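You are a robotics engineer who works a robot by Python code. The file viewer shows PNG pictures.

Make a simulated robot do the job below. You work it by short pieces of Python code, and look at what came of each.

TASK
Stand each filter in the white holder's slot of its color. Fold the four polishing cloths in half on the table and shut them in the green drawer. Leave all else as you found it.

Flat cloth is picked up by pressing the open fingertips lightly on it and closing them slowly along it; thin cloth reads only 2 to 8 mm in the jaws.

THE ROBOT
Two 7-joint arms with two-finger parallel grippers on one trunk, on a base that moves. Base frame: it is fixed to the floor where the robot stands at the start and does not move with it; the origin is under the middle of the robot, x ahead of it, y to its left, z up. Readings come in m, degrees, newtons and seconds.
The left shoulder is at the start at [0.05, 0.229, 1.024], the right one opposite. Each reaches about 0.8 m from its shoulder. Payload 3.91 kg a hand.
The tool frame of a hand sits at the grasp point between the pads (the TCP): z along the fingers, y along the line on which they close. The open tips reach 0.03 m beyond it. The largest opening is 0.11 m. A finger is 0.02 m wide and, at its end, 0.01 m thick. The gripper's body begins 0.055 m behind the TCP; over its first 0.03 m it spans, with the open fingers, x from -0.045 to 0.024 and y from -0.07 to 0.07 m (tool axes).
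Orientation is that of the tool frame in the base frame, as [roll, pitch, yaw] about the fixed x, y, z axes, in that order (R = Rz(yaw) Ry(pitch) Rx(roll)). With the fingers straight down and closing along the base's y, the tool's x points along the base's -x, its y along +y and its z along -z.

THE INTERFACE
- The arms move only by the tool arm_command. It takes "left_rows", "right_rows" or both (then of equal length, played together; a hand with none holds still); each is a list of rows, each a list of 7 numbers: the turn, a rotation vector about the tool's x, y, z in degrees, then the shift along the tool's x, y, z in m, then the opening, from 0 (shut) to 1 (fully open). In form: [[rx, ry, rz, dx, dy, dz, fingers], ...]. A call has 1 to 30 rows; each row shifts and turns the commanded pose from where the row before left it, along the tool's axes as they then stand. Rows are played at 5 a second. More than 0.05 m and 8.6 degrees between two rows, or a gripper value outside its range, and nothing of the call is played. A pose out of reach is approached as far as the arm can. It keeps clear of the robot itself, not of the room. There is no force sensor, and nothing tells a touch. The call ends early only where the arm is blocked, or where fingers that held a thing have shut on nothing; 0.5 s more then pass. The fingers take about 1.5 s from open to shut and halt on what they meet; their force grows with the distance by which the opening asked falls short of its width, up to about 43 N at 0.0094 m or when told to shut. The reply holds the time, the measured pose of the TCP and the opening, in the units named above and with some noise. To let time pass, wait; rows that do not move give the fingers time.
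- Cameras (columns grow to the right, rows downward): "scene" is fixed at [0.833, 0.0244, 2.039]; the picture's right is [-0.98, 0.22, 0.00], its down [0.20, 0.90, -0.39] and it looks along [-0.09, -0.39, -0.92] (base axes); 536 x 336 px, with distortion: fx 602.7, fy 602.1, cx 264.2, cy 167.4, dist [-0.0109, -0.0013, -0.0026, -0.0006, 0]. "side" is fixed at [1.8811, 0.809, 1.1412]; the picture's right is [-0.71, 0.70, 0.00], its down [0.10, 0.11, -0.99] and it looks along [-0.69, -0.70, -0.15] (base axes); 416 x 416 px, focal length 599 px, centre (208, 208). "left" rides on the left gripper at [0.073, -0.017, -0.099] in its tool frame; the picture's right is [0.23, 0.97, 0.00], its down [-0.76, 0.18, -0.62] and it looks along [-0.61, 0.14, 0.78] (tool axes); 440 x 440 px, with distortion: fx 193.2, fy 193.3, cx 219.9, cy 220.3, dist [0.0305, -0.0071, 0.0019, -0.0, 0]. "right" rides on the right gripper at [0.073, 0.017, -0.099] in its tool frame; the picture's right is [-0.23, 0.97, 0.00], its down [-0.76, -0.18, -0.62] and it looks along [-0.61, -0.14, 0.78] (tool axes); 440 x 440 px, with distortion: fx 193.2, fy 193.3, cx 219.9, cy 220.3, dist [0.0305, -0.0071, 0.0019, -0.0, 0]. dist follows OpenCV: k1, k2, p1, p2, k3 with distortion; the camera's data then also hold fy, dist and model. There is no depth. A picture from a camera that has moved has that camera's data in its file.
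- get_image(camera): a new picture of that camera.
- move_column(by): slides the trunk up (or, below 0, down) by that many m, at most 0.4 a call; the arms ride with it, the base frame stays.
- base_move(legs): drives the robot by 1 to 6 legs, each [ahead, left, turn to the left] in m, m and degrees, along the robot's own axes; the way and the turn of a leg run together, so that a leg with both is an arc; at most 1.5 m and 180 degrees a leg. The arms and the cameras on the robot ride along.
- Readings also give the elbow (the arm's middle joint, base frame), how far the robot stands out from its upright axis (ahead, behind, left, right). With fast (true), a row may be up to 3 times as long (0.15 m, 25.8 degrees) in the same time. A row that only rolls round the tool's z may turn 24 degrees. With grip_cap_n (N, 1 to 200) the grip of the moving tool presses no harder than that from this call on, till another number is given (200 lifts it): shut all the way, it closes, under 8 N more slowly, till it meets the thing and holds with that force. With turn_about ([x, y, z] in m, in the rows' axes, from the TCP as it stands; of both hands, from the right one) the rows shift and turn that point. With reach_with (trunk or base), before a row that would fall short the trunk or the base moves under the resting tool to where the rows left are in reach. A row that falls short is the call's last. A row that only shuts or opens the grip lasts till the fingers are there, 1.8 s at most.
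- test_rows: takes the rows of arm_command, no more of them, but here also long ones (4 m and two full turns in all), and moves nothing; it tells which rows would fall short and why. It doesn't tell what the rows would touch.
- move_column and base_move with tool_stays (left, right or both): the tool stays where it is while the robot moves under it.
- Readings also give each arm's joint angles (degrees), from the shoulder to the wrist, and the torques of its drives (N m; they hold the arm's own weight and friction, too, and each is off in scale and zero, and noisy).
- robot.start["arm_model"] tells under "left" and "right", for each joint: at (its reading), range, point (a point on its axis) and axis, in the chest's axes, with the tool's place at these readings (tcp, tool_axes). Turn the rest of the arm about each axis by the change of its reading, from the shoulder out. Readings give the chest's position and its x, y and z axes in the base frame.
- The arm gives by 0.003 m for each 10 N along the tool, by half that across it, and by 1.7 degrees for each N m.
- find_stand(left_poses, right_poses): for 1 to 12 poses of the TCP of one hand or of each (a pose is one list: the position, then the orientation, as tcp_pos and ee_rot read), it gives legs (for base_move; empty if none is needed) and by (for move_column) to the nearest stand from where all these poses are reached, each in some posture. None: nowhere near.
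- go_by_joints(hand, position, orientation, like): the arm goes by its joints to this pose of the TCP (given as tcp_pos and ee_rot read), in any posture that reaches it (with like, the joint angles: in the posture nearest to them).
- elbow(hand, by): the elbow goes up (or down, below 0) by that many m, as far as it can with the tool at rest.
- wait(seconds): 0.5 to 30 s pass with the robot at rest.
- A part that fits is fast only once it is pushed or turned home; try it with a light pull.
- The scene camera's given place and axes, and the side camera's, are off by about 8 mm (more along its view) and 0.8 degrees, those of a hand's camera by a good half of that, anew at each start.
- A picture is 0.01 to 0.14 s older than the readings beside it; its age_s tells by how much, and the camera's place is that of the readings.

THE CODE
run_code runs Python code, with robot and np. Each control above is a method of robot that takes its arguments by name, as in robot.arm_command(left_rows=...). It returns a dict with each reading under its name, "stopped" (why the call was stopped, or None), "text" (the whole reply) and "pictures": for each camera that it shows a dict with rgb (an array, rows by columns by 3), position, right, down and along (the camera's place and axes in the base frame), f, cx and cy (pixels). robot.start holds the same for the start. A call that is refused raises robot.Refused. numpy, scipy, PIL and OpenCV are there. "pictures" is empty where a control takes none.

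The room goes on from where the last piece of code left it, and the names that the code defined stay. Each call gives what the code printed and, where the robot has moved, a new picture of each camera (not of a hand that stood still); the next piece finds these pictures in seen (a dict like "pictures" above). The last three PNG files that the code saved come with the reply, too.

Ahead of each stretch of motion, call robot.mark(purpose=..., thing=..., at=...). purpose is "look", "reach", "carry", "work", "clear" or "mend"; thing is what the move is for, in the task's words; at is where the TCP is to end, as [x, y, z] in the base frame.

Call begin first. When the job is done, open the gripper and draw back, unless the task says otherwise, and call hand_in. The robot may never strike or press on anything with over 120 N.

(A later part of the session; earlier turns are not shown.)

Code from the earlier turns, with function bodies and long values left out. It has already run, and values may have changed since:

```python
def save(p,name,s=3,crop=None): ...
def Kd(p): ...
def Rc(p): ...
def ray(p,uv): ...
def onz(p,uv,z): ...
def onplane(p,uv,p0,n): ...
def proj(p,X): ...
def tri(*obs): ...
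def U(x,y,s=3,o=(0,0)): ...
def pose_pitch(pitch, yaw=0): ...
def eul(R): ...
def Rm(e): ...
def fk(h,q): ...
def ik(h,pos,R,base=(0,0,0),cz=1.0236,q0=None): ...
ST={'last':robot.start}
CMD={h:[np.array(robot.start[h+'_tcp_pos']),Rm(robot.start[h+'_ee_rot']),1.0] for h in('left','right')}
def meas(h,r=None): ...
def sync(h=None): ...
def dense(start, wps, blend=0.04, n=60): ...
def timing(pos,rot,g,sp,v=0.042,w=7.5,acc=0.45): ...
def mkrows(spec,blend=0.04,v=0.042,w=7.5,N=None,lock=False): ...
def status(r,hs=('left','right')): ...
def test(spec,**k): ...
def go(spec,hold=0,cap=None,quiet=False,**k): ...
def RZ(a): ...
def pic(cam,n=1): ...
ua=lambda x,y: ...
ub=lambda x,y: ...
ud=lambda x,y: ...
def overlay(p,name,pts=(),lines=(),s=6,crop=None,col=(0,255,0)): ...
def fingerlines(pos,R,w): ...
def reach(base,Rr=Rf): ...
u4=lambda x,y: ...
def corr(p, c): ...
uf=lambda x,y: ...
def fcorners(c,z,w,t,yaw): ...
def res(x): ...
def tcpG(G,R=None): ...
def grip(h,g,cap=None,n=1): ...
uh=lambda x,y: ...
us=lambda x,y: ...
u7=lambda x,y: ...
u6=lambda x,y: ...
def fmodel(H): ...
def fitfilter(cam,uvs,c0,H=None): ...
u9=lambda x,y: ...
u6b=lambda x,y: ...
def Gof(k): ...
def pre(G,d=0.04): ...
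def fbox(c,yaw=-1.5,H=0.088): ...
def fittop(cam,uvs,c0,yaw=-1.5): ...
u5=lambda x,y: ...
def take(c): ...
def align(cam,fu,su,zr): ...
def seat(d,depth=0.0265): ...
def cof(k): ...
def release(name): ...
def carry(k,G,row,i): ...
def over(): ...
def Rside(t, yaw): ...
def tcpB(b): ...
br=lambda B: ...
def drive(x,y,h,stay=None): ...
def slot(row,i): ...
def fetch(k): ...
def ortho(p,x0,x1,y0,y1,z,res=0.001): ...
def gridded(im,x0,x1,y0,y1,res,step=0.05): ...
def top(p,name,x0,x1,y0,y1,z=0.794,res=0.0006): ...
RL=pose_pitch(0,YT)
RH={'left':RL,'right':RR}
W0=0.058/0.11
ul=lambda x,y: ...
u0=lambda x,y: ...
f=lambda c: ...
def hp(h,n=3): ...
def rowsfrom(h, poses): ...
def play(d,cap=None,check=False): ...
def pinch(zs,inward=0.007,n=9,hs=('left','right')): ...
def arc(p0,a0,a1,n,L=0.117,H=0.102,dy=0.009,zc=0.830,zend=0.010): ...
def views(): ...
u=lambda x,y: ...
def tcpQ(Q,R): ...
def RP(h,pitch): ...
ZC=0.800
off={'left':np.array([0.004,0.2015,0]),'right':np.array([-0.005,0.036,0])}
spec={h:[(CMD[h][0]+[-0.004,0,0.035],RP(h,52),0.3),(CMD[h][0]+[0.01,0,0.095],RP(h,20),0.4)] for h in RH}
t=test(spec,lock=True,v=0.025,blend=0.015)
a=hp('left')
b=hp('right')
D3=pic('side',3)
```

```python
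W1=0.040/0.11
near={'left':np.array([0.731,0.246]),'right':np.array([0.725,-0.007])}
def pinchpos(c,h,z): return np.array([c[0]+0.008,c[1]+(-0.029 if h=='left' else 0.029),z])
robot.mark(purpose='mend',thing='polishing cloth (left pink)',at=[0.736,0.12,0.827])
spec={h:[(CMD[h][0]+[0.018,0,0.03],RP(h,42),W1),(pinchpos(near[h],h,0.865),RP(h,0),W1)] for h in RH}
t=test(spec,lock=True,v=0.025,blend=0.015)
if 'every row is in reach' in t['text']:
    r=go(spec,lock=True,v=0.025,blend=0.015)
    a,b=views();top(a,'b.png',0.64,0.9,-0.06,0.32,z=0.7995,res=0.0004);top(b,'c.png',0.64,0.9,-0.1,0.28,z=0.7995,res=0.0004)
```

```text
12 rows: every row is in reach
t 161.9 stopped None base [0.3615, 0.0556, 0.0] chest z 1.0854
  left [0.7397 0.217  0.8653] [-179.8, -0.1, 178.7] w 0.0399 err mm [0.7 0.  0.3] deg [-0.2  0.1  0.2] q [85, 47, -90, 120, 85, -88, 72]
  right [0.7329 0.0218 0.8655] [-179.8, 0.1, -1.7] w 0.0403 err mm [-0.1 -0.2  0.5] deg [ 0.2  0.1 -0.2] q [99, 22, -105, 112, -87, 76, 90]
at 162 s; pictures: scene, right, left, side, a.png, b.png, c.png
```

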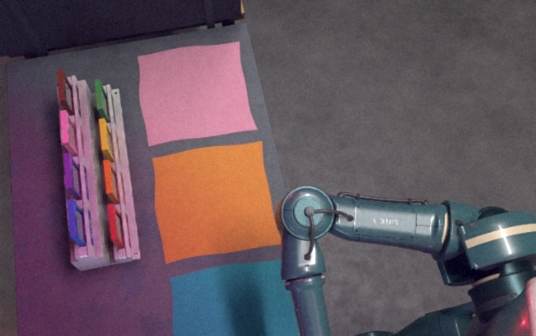

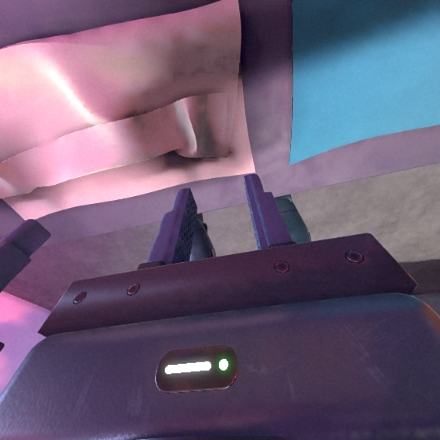

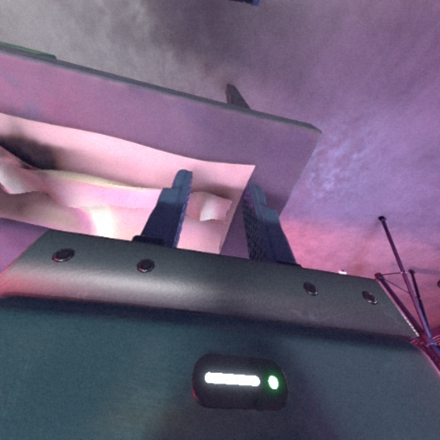

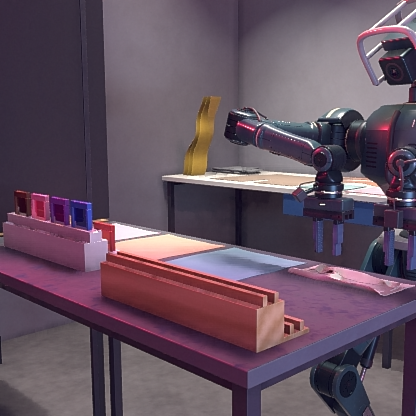

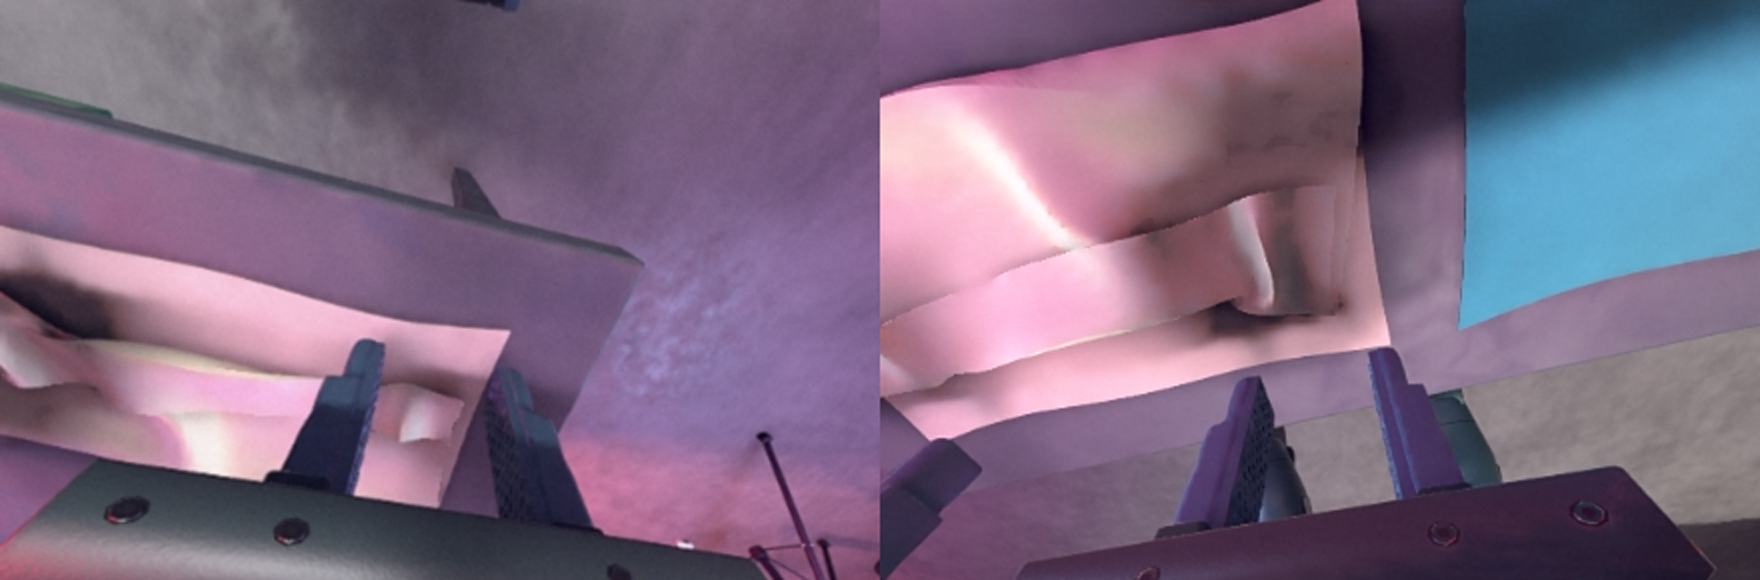

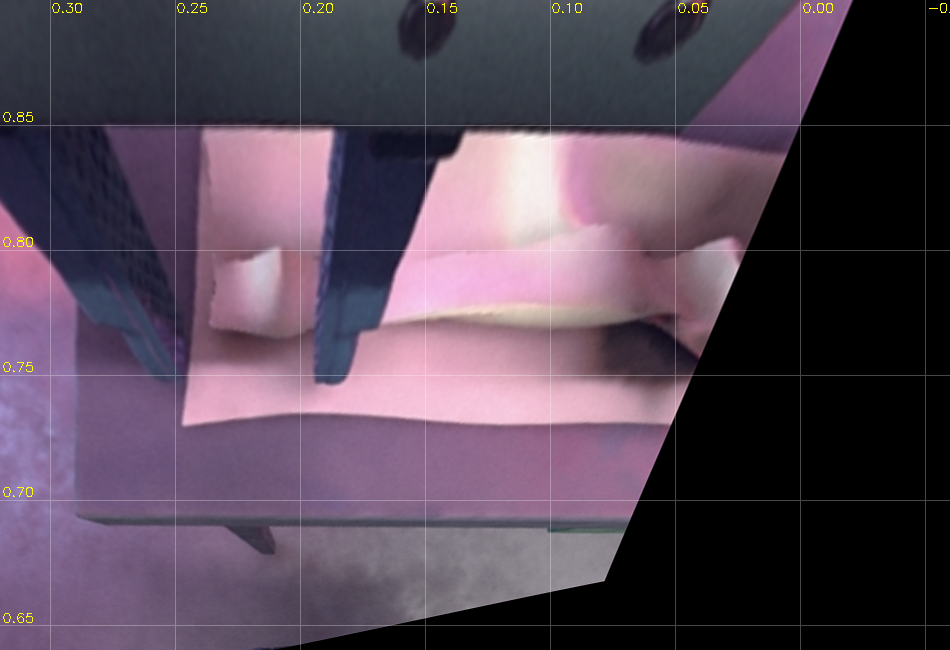

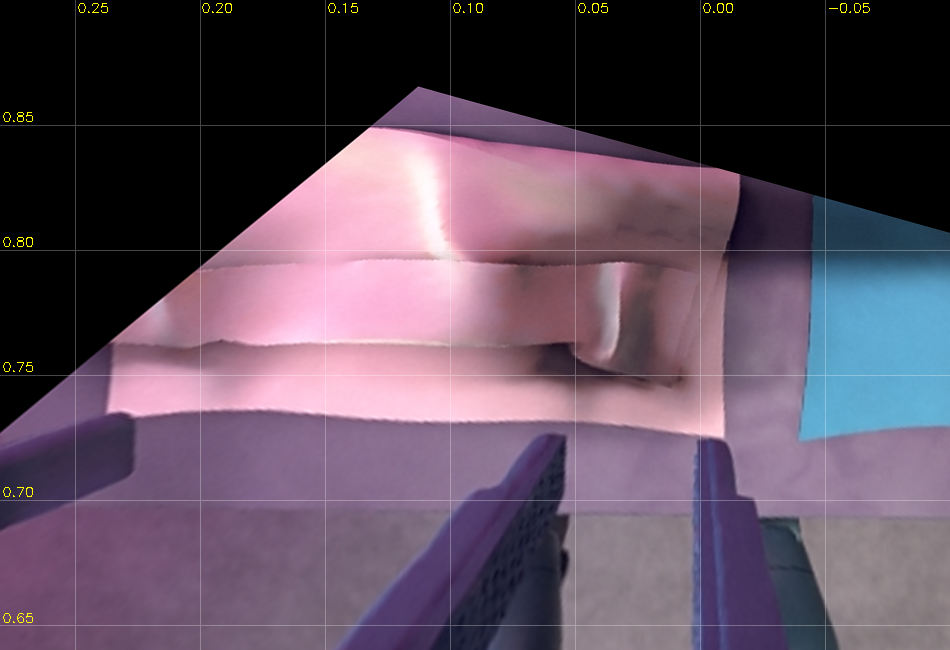

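```python
def touch(xy,z=0.8265,g=None):
    spec={h:[(np.r_[xy[h],z+0.016],RH[h],g or W1,0.02),(np.r_[xy[h],z],RH[h],g or W1,0.008)] for h in xy}
    r=go(spec,blend=0.008,lock=True)
    return {h:meas(h)[0][2] for h in xy}
zs=touch({'left':[0.740,0.218],'right':[0.7345,0.0195]})
if all(zs[h]-0.8265>0.0012 for h in zs):
    r=pinch({h:(0.8265 if abs(zs[h]-0.0033-0.8265)<0.0012 else zs[h]-0.0033) for h in zs},inward=0.013,n=7)
    a,b=views();D3=pic('side',2);save(D3,'c.png',8,(230,200,416,330))
```

```text
t 162.9 stopped None base [0.3614, 0.0556, 0.0] chest z 1.0858
  left [0.7406 0.2181 0.8294] [-179.9, 0.2, 178.7] w 0.0399 err mm [0.6 0.1 2.9] deg [-0.1 -0.2  0.2] q [81, 46, -93, 119, 80, -85, 72]
  right [0.7348 0.0192 0.8307] [-179.9, -0.2, -1.7] w 0.0403 err mm [ 0.3 -0.3  4.2] deg [ 0.1 -0.2 -0.2] q [95, 22, -108, 111, -91, 74, 90]
t 164.8 stopped None base [0.3615, 0.0556, 0.0] chest z 1.0854
  left [0.7405 0.2062 0.8293] [179.8, 0.3, 178.9] w 0.0 err mm [0.8 1.2 2.8] deg [ 0.2 -0.3  0.4] q [82, 44, -94, 119, 80, -85, 74]
  right [0.7351 0.0323 0.8311] [-179.8, -0.4, -1.6] w 0.0021 err mm [ 0.3 -0.2  4.6] deg [ 0.2 -0.4 -0.1] q [95, 20, -107, 109, -91, 74, 91]
at 165 s; pictures: scene, right, left, side, a.png, c.png
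```

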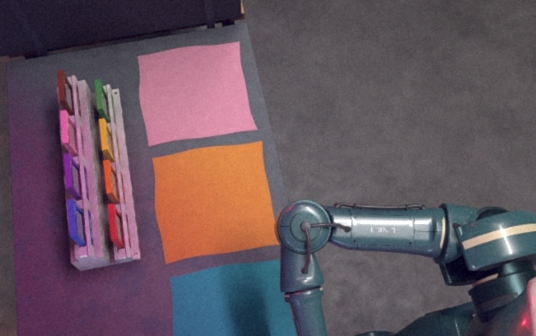

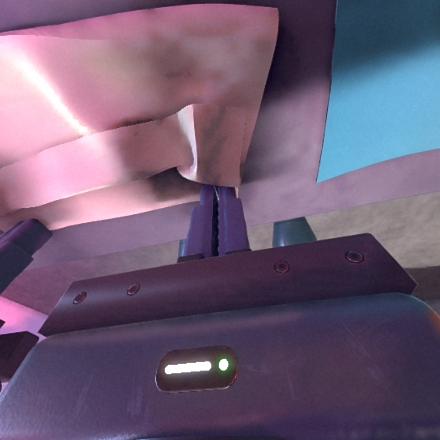

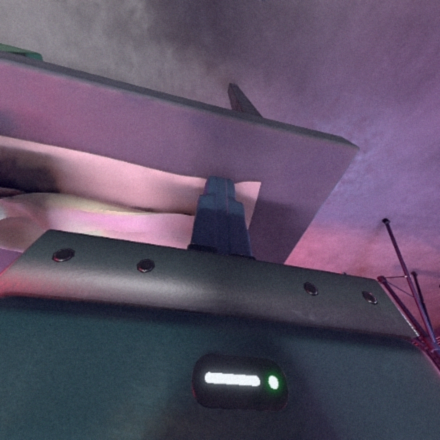

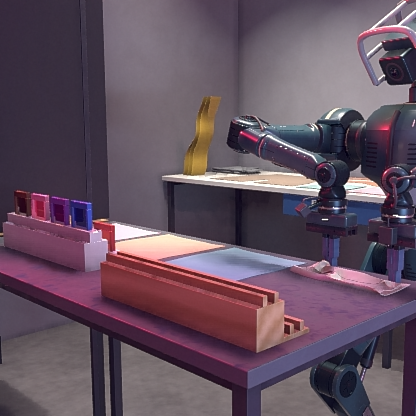

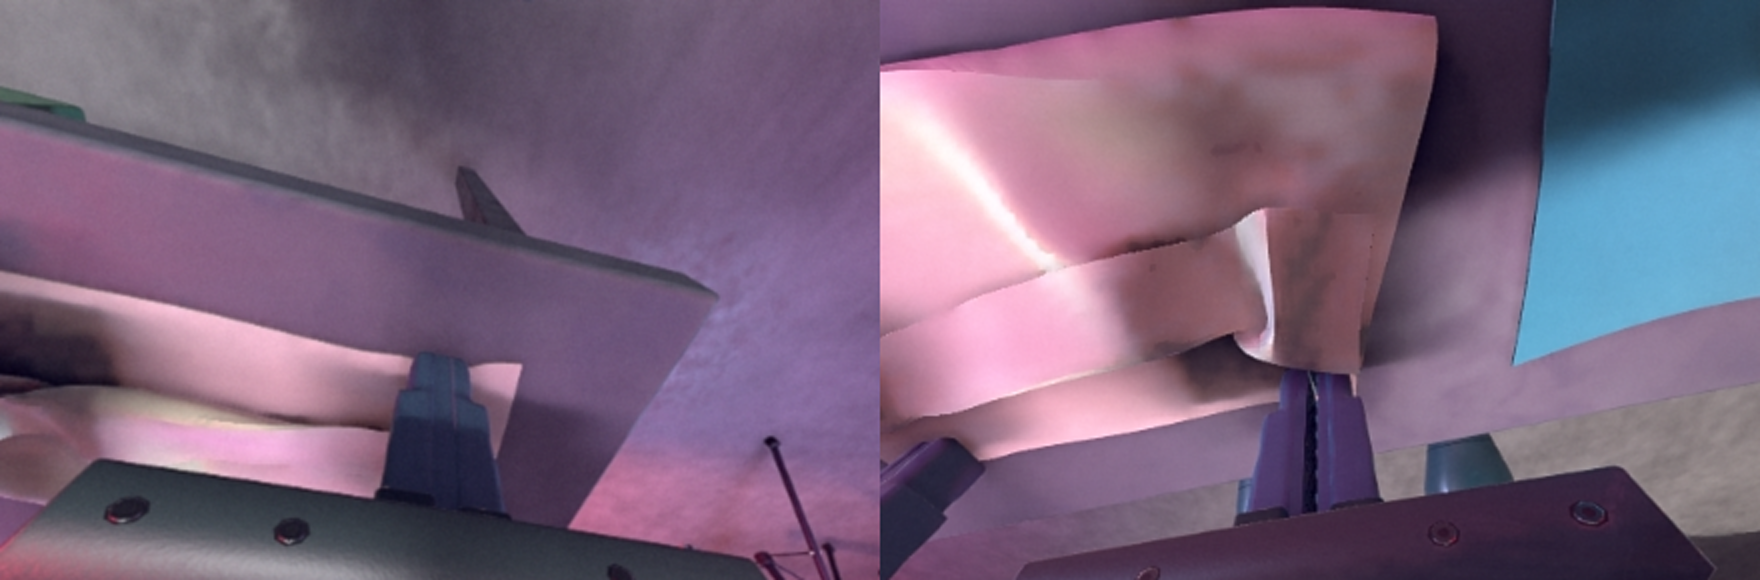

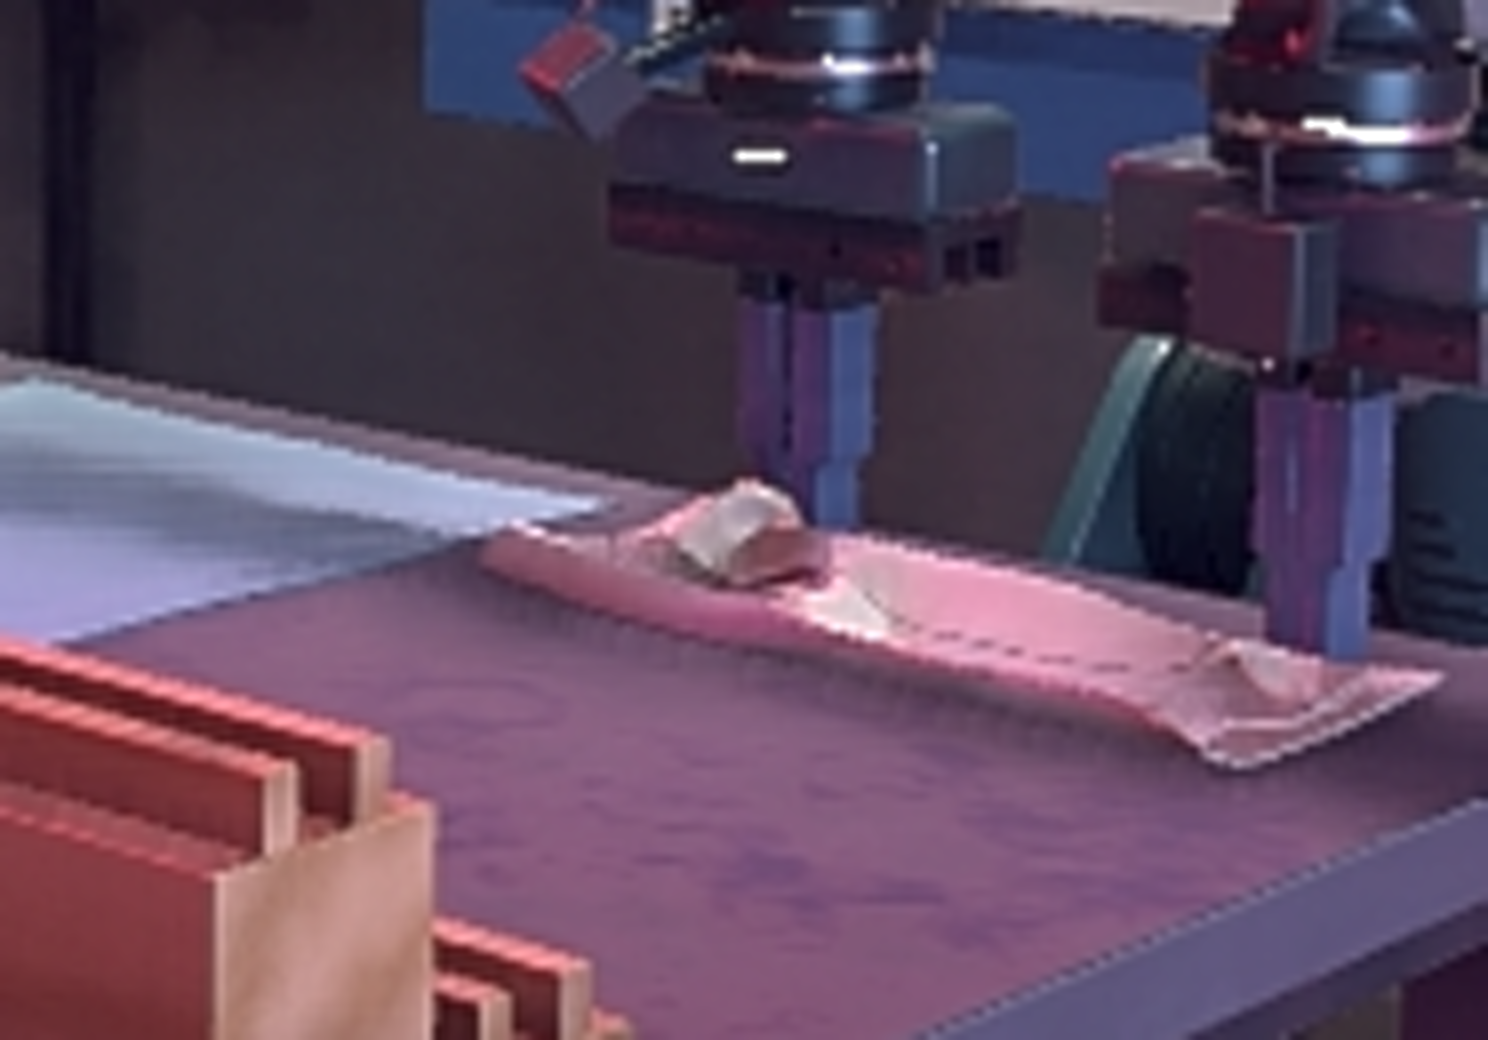

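```python
c=onz(a,U(521,364,2),0.7995);print(c)
p=CMD['left'][0].copy();tgt=np.array([0.741,c[1]-0.036])
r=go({'left':[(p+[0,0,0.016],RL,0.0,0.012)]},quiet=True)
r=go({'left':[(np.r_[tgt,0.845],RL,W0,0.01)]},hold=2,quiet=True)
zs=touch({'left':tgt},z=0.8245,g=W0)
a=hp('left');save(a,'b.png',5,(90,110,350,280))
r=pinch({'left':0.8245},inward=0.012,n=10,hs=('left',))
a,b=views()
```

```text
[0.7286 0.235  0.7995]
t 169.2 stopped None base [0.3614, 0.0556, 0.0] chest z 1.0856
  left [0.7419 0.1987 0.8293] [179.8, 0.5, 178.7] w 0.0574 err mm [ 0.9 -0.3  4.8] deg [ 0.2 -0.5  0.2] q [82, 43, -93, 118, 80, -85, 75]
t 172.1 stopped None base [0.3615, 0.0556, 0.0] chest z 1.0854
  left [0.7425 0.1848 0.8294] [-179.6, 0.6, 178.9] w 0.0024 err mm [ 1.8 -2.2  4.9] deg [-0.4 -0.6  0.4] q [81, 40, -93, 117, 80, -85, 76]
at 172 s; pictures: scene, left, side, b.png, a.png
```

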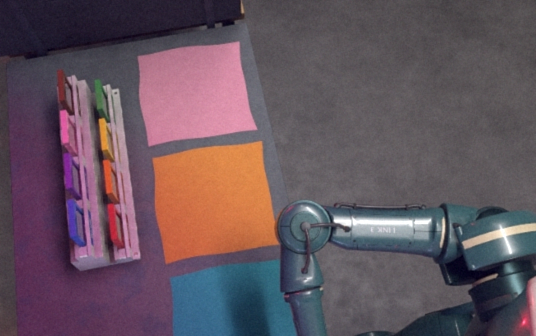

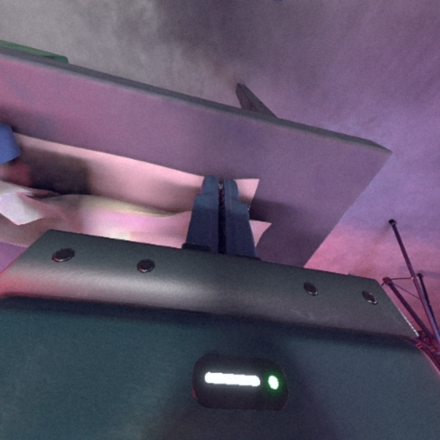

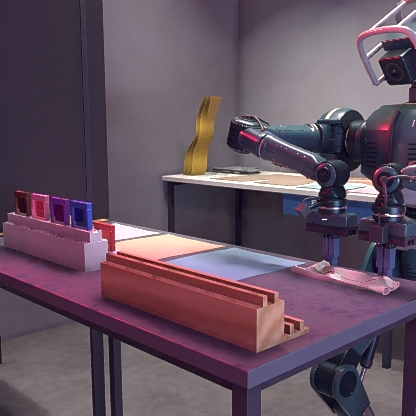

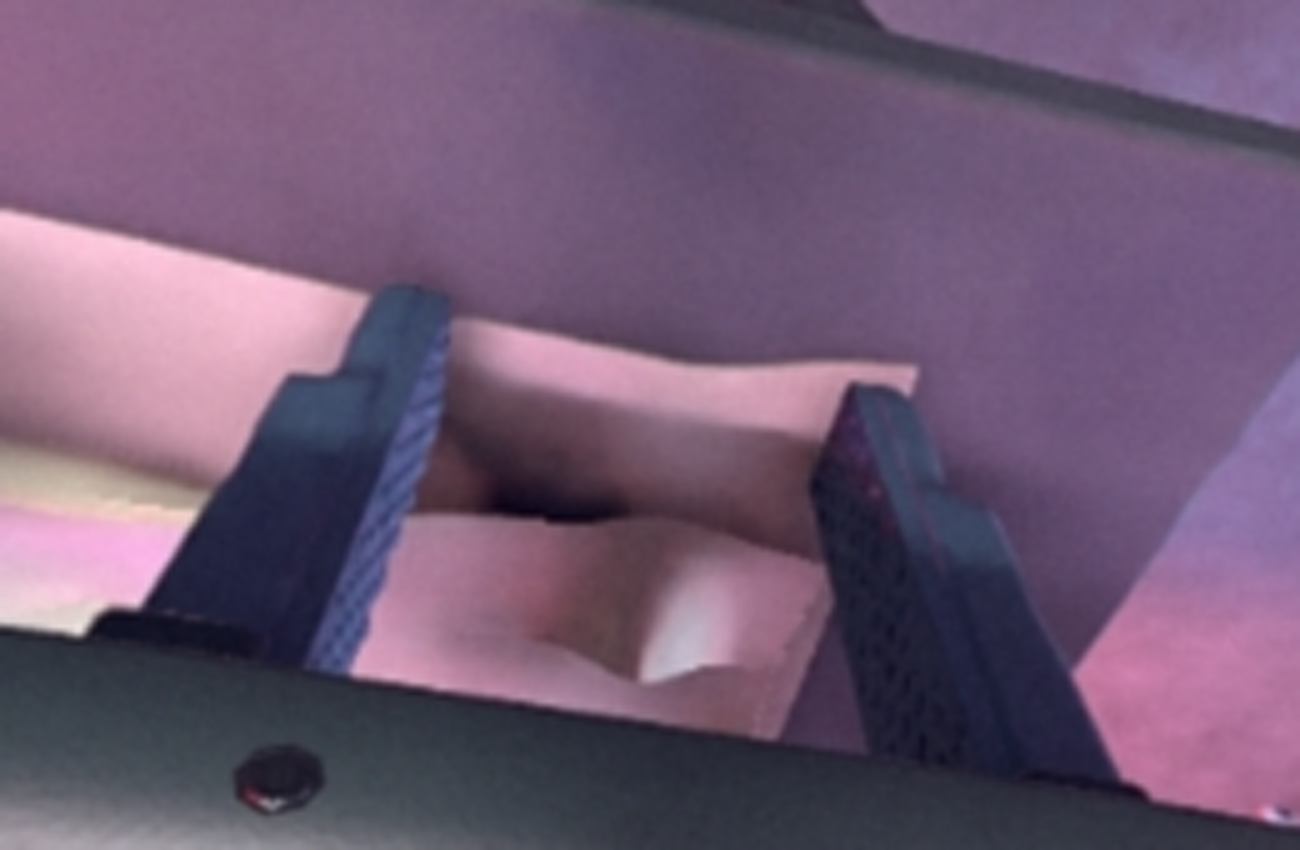

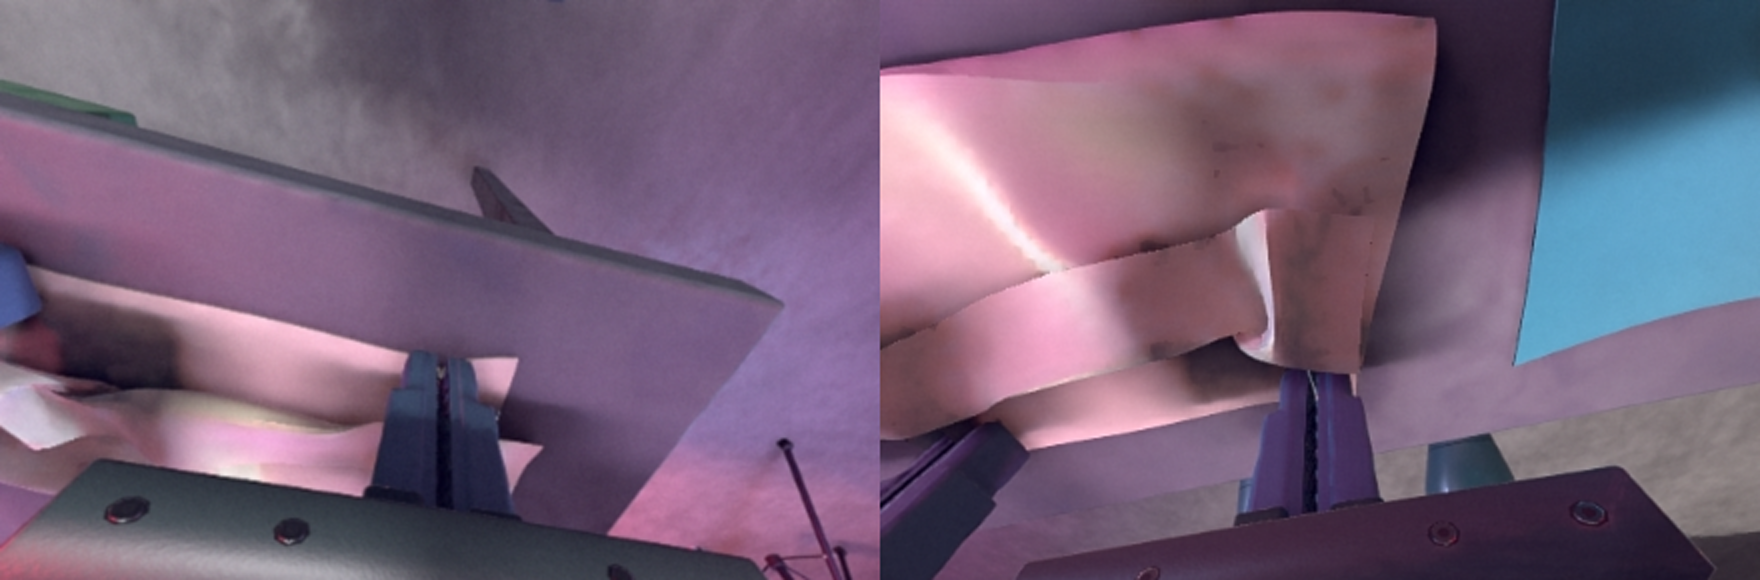

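```python
YH={'left':0.188,'right':0.0365};XO={'left':0.0035,'right':-0.0035}
def QP(x,hgt,dy=0): return {h:np.array([x+XO[h],YH[h]+dy,0.830+hgt]) for h in RH}
def cpath(pts,g=0.0,pitch=0):
    return {h:[(QP(*q[:2])[h],RP(h,pitch),g)+((q[2],) if len(q)>2 else ()) for q in pts] for h in RH}
robot.mark(purpose='work',thing='polishing cloth (left pink)',at=[0.72,0.112,0.832])
spec=cpath([(0.742,0.03,0.015),(0.76,0.14),(0.705,0.255)])
t=test(spec,lock=True,v=0.028)
if 'every row is in reach' in t['text']:
    r=go(spec,lock=True,v=0.028,blend=0.04)
    a,b=views();D3=pic('side',2);save(D3,'c.png',6,(230,130,416,330))
```

```text
13 rows: every row is in reach
t 175.1 stopped None base [0.3615, 0.0556, 0.0] chest z 1.0849
  left [0.7097 0.1864 1.0856] [-179.6, 0.0, 178.9] w 0.0024 err mm [ 1.2 -1.6  0.6] deg [-0.4  0.   0.4] q [115, 39, -82, 114, 119, -103, 78]
  right [0.7016 0.0362 1.0867] [-179.3, -0.2, -1.6] w 0.0021 err mm [ 0.1 -0.3  1.7] deg [ 0.7 -0.2 -0.1] q [119, 21, -85, 105, -60, 96, 89]
at 176 s; pictures: scene, right, left, side, a.png, c.png
```

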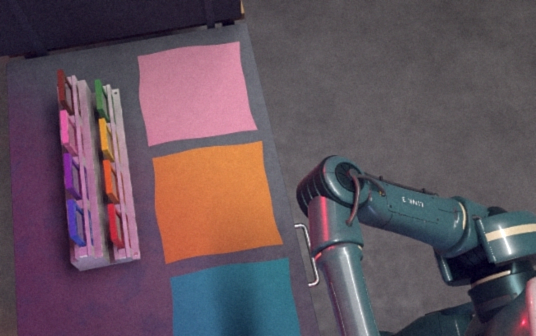

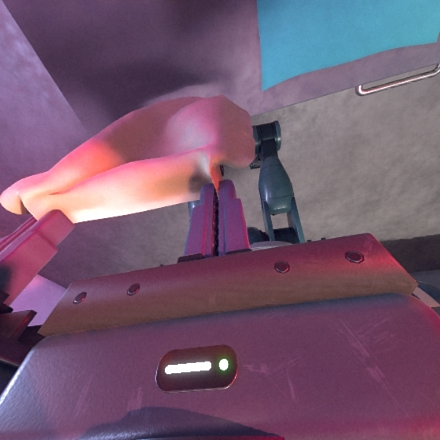

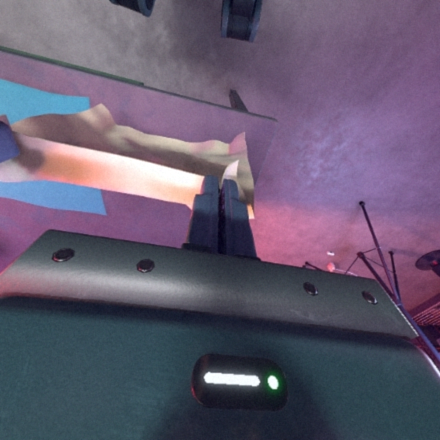

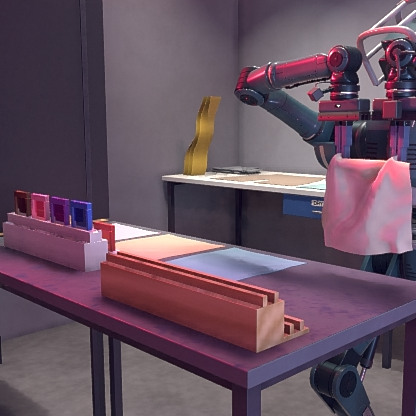

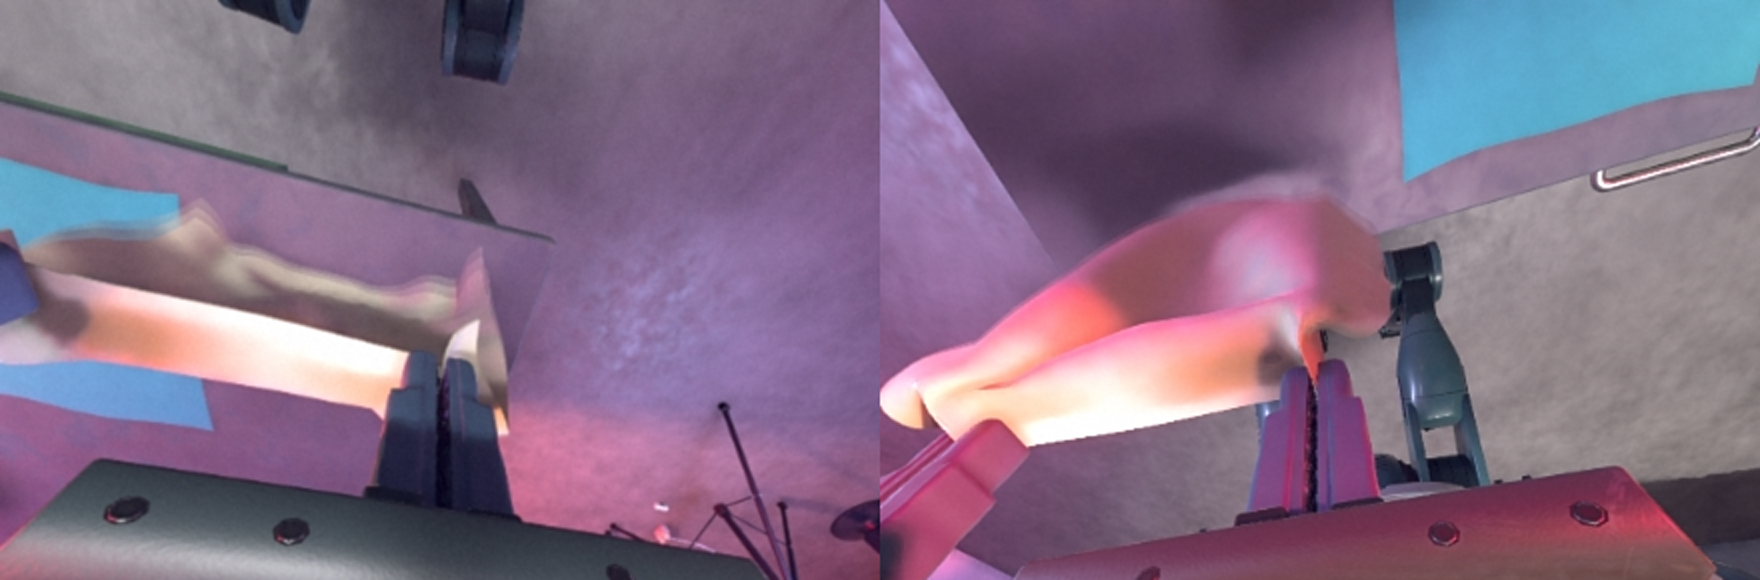

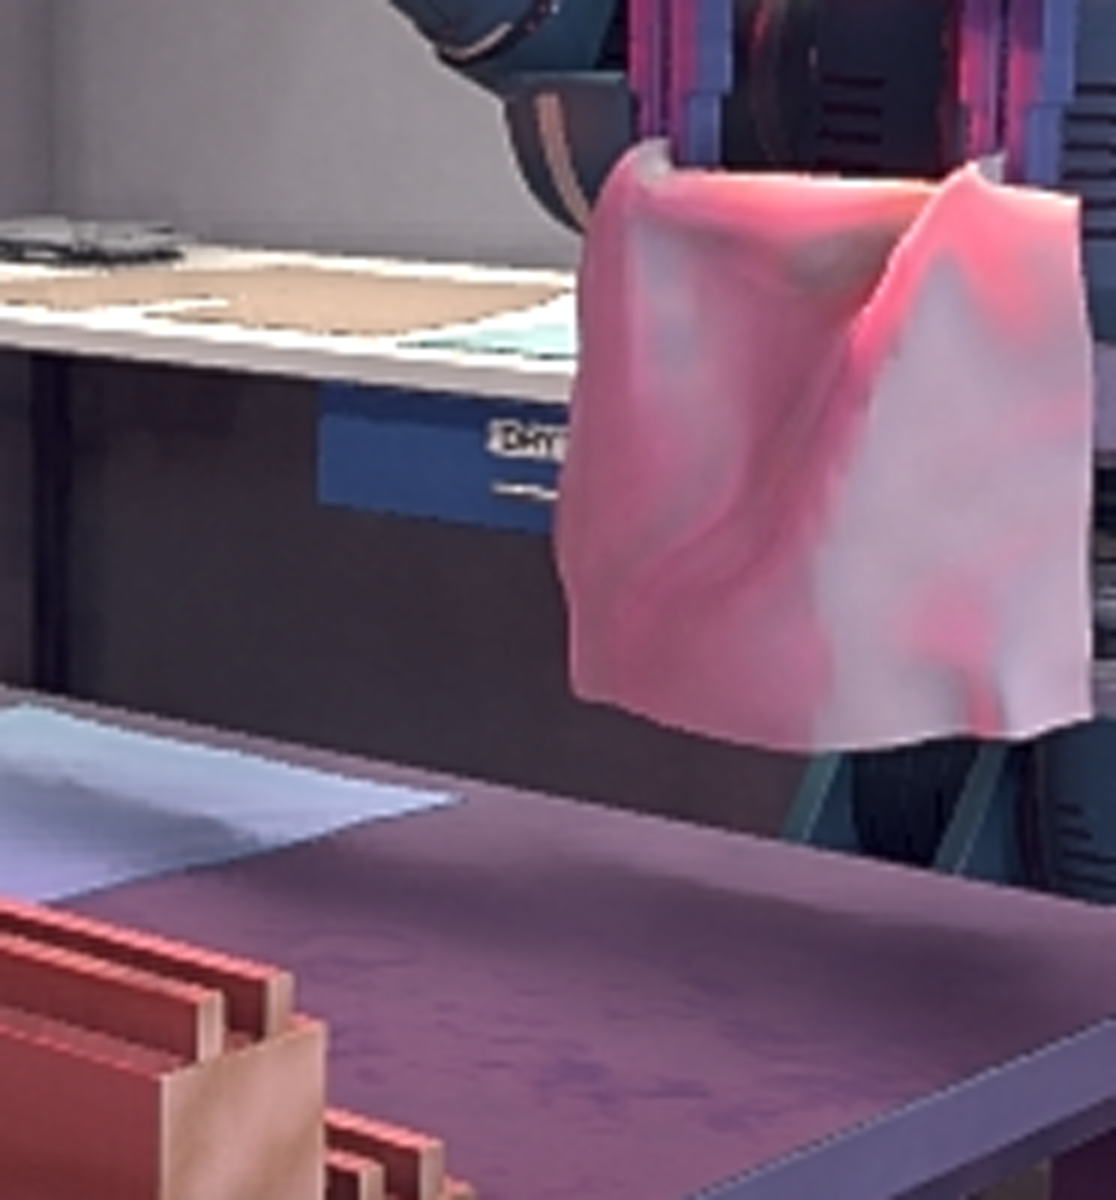

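```python
a=hp('left',2);D3=pic('side',2);save(a,'a.png',5,(0,70,300,240));save(D3,'c.png',8,(300,140,416,300))
```

```text
at 178 s; pictures: a.png, c.png
```

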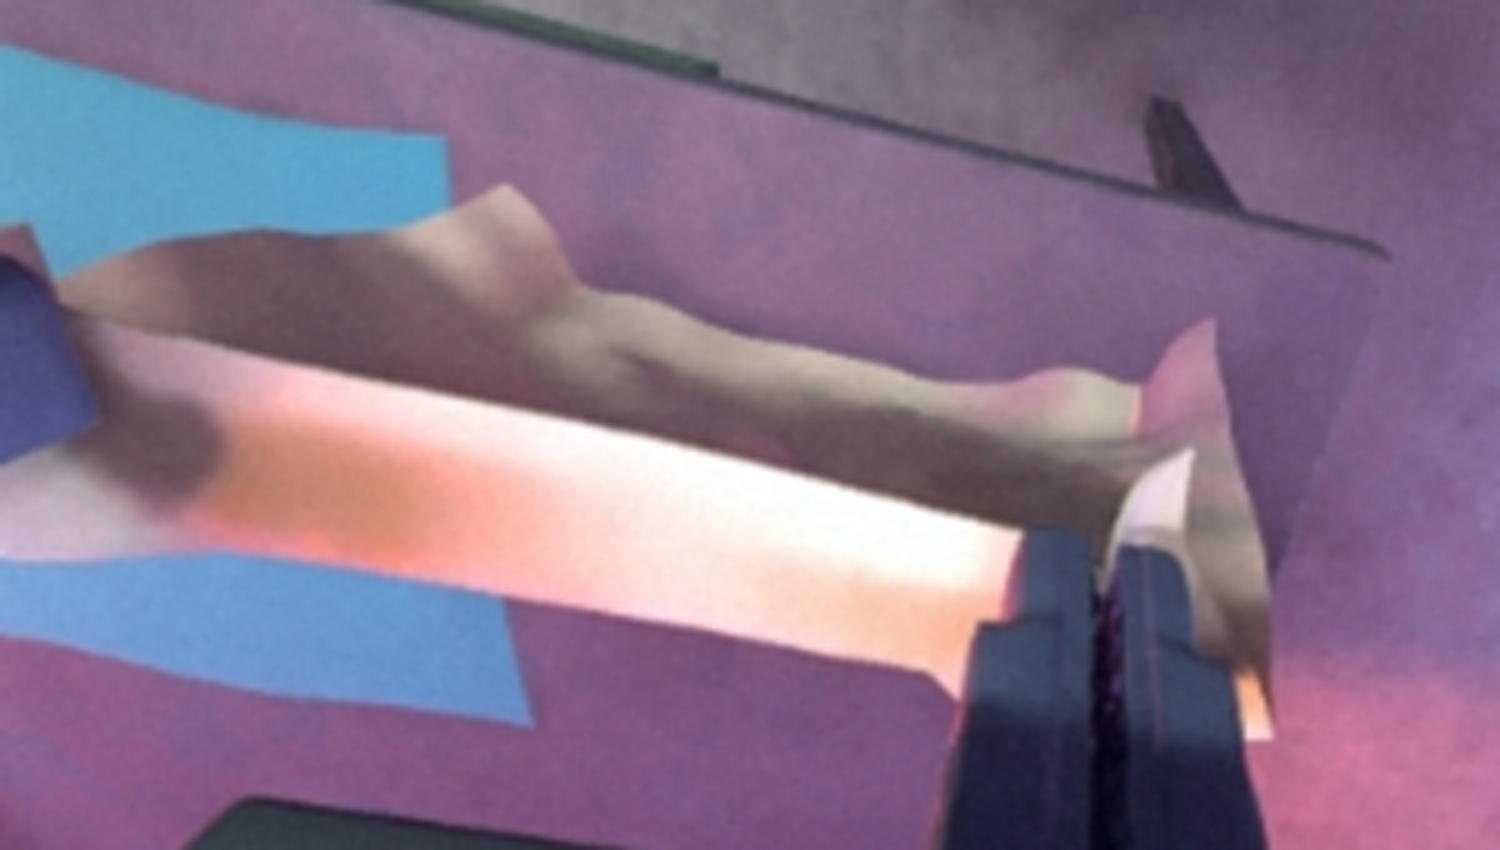

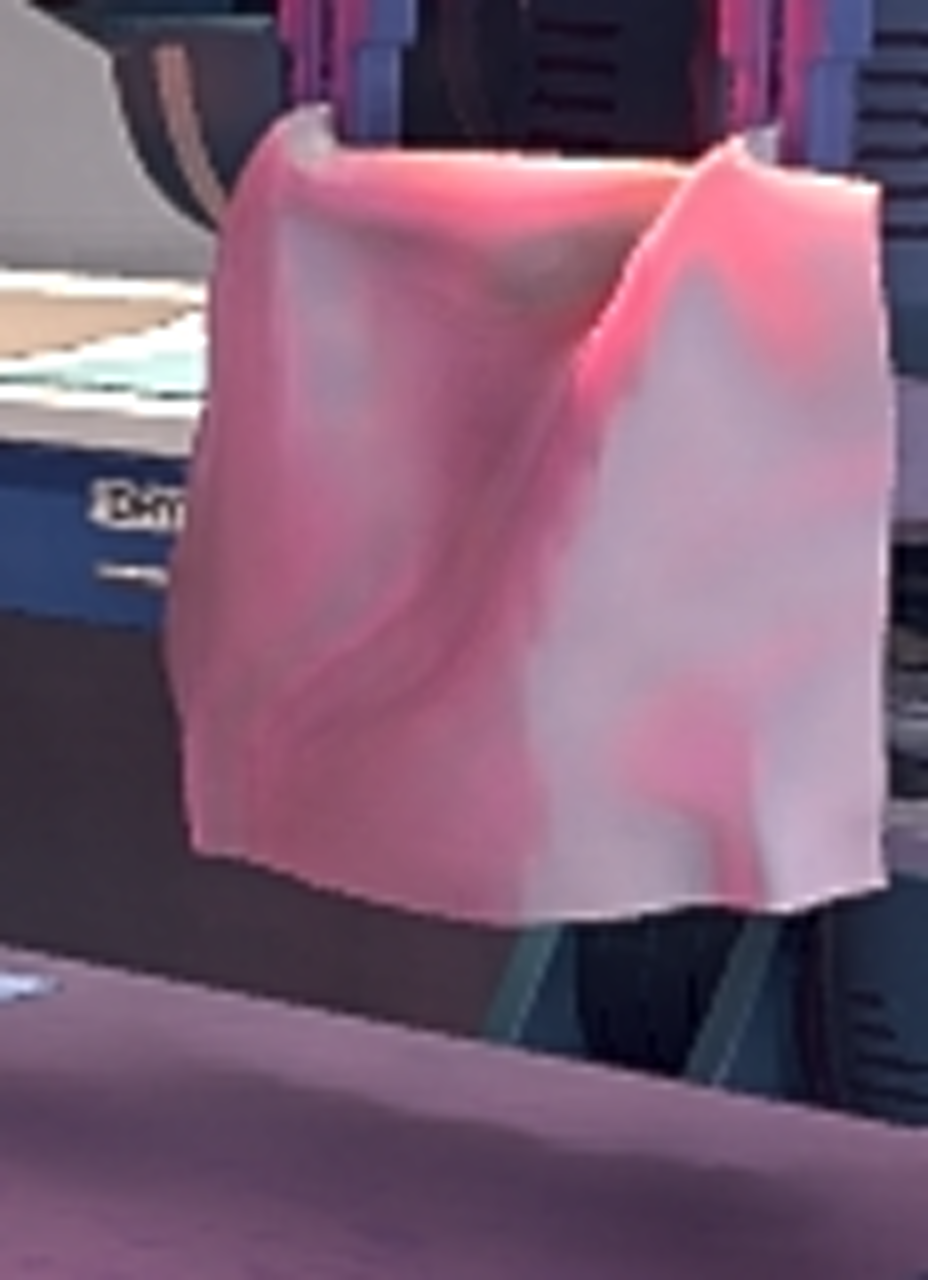

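```python
ua_=lambda x,y:U(x,y,5,(0,70));ud_=lambda x,y:np.array(U(x,y,8,(300,140)))-[1.5,2.5]
for p,q in[((1213,320),(885,885)),((505,185),(195,852)),((900,375),(520,920))]: print(*tri((a,ua_(*p)),(D3,ud_(*q))))
print(onz(a,ua_(445,140),0.7995),onz(a,ua_(533,725),0.7995),onz(a,ua_(1388,258),0.797))
```

```text
[0.7113 0.2227 0.8704] [0.0015, 0.0015]
[0.7229 0.0122 0.851 ] [0.0032, 0.0032]
[0.7502 0.133  0.8547] [0.006, 0.006]
[ 0.7284 -0.0339  0.7995] [ 0.9803 -0.0441  0.7995] [0.6963 0.288  0.797 ]
at 178 s; pictures: none, as the robot has not moved
```

```python
spec=cpath([(0.70,0.21),(0.76,0.165),(0.835,0.085)])
r=go(spec,lock=True,v=0.022,blend=0.02)
a,b=views();D3=pic('side',2);save(D3,'c.png',8,(230,200,416,330));top(a,'b.png',0.66,0.92,-0.06,0.32,z=0.7995,res=0.0004)
```

```text
t 181.3 stopped None base [0.3615, 0.0556, 0.0] chest z 1.0856
  left [0.8401 0.1879 0.9146] [179.8, 0.1, 178.9] w 0.0024 err mm [ 1.6 -0.1 -0.4] deg [ 0.2 -0.1  0.4] q [96, 33, -94, 95, 94, -89, 60]
  right [0.8317 0.0356 0.9147] [-179.7, 0.1, -2.0] w 0.0021 err mm [ 0.2 -0.9 -0.3] deg [ 0.3  0.1 -0.5] q [100, 16, -99, 88, -80, 84, 72]
at 181 s; pictures: scene, right, left, side, a.png, c.png, b.png
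```

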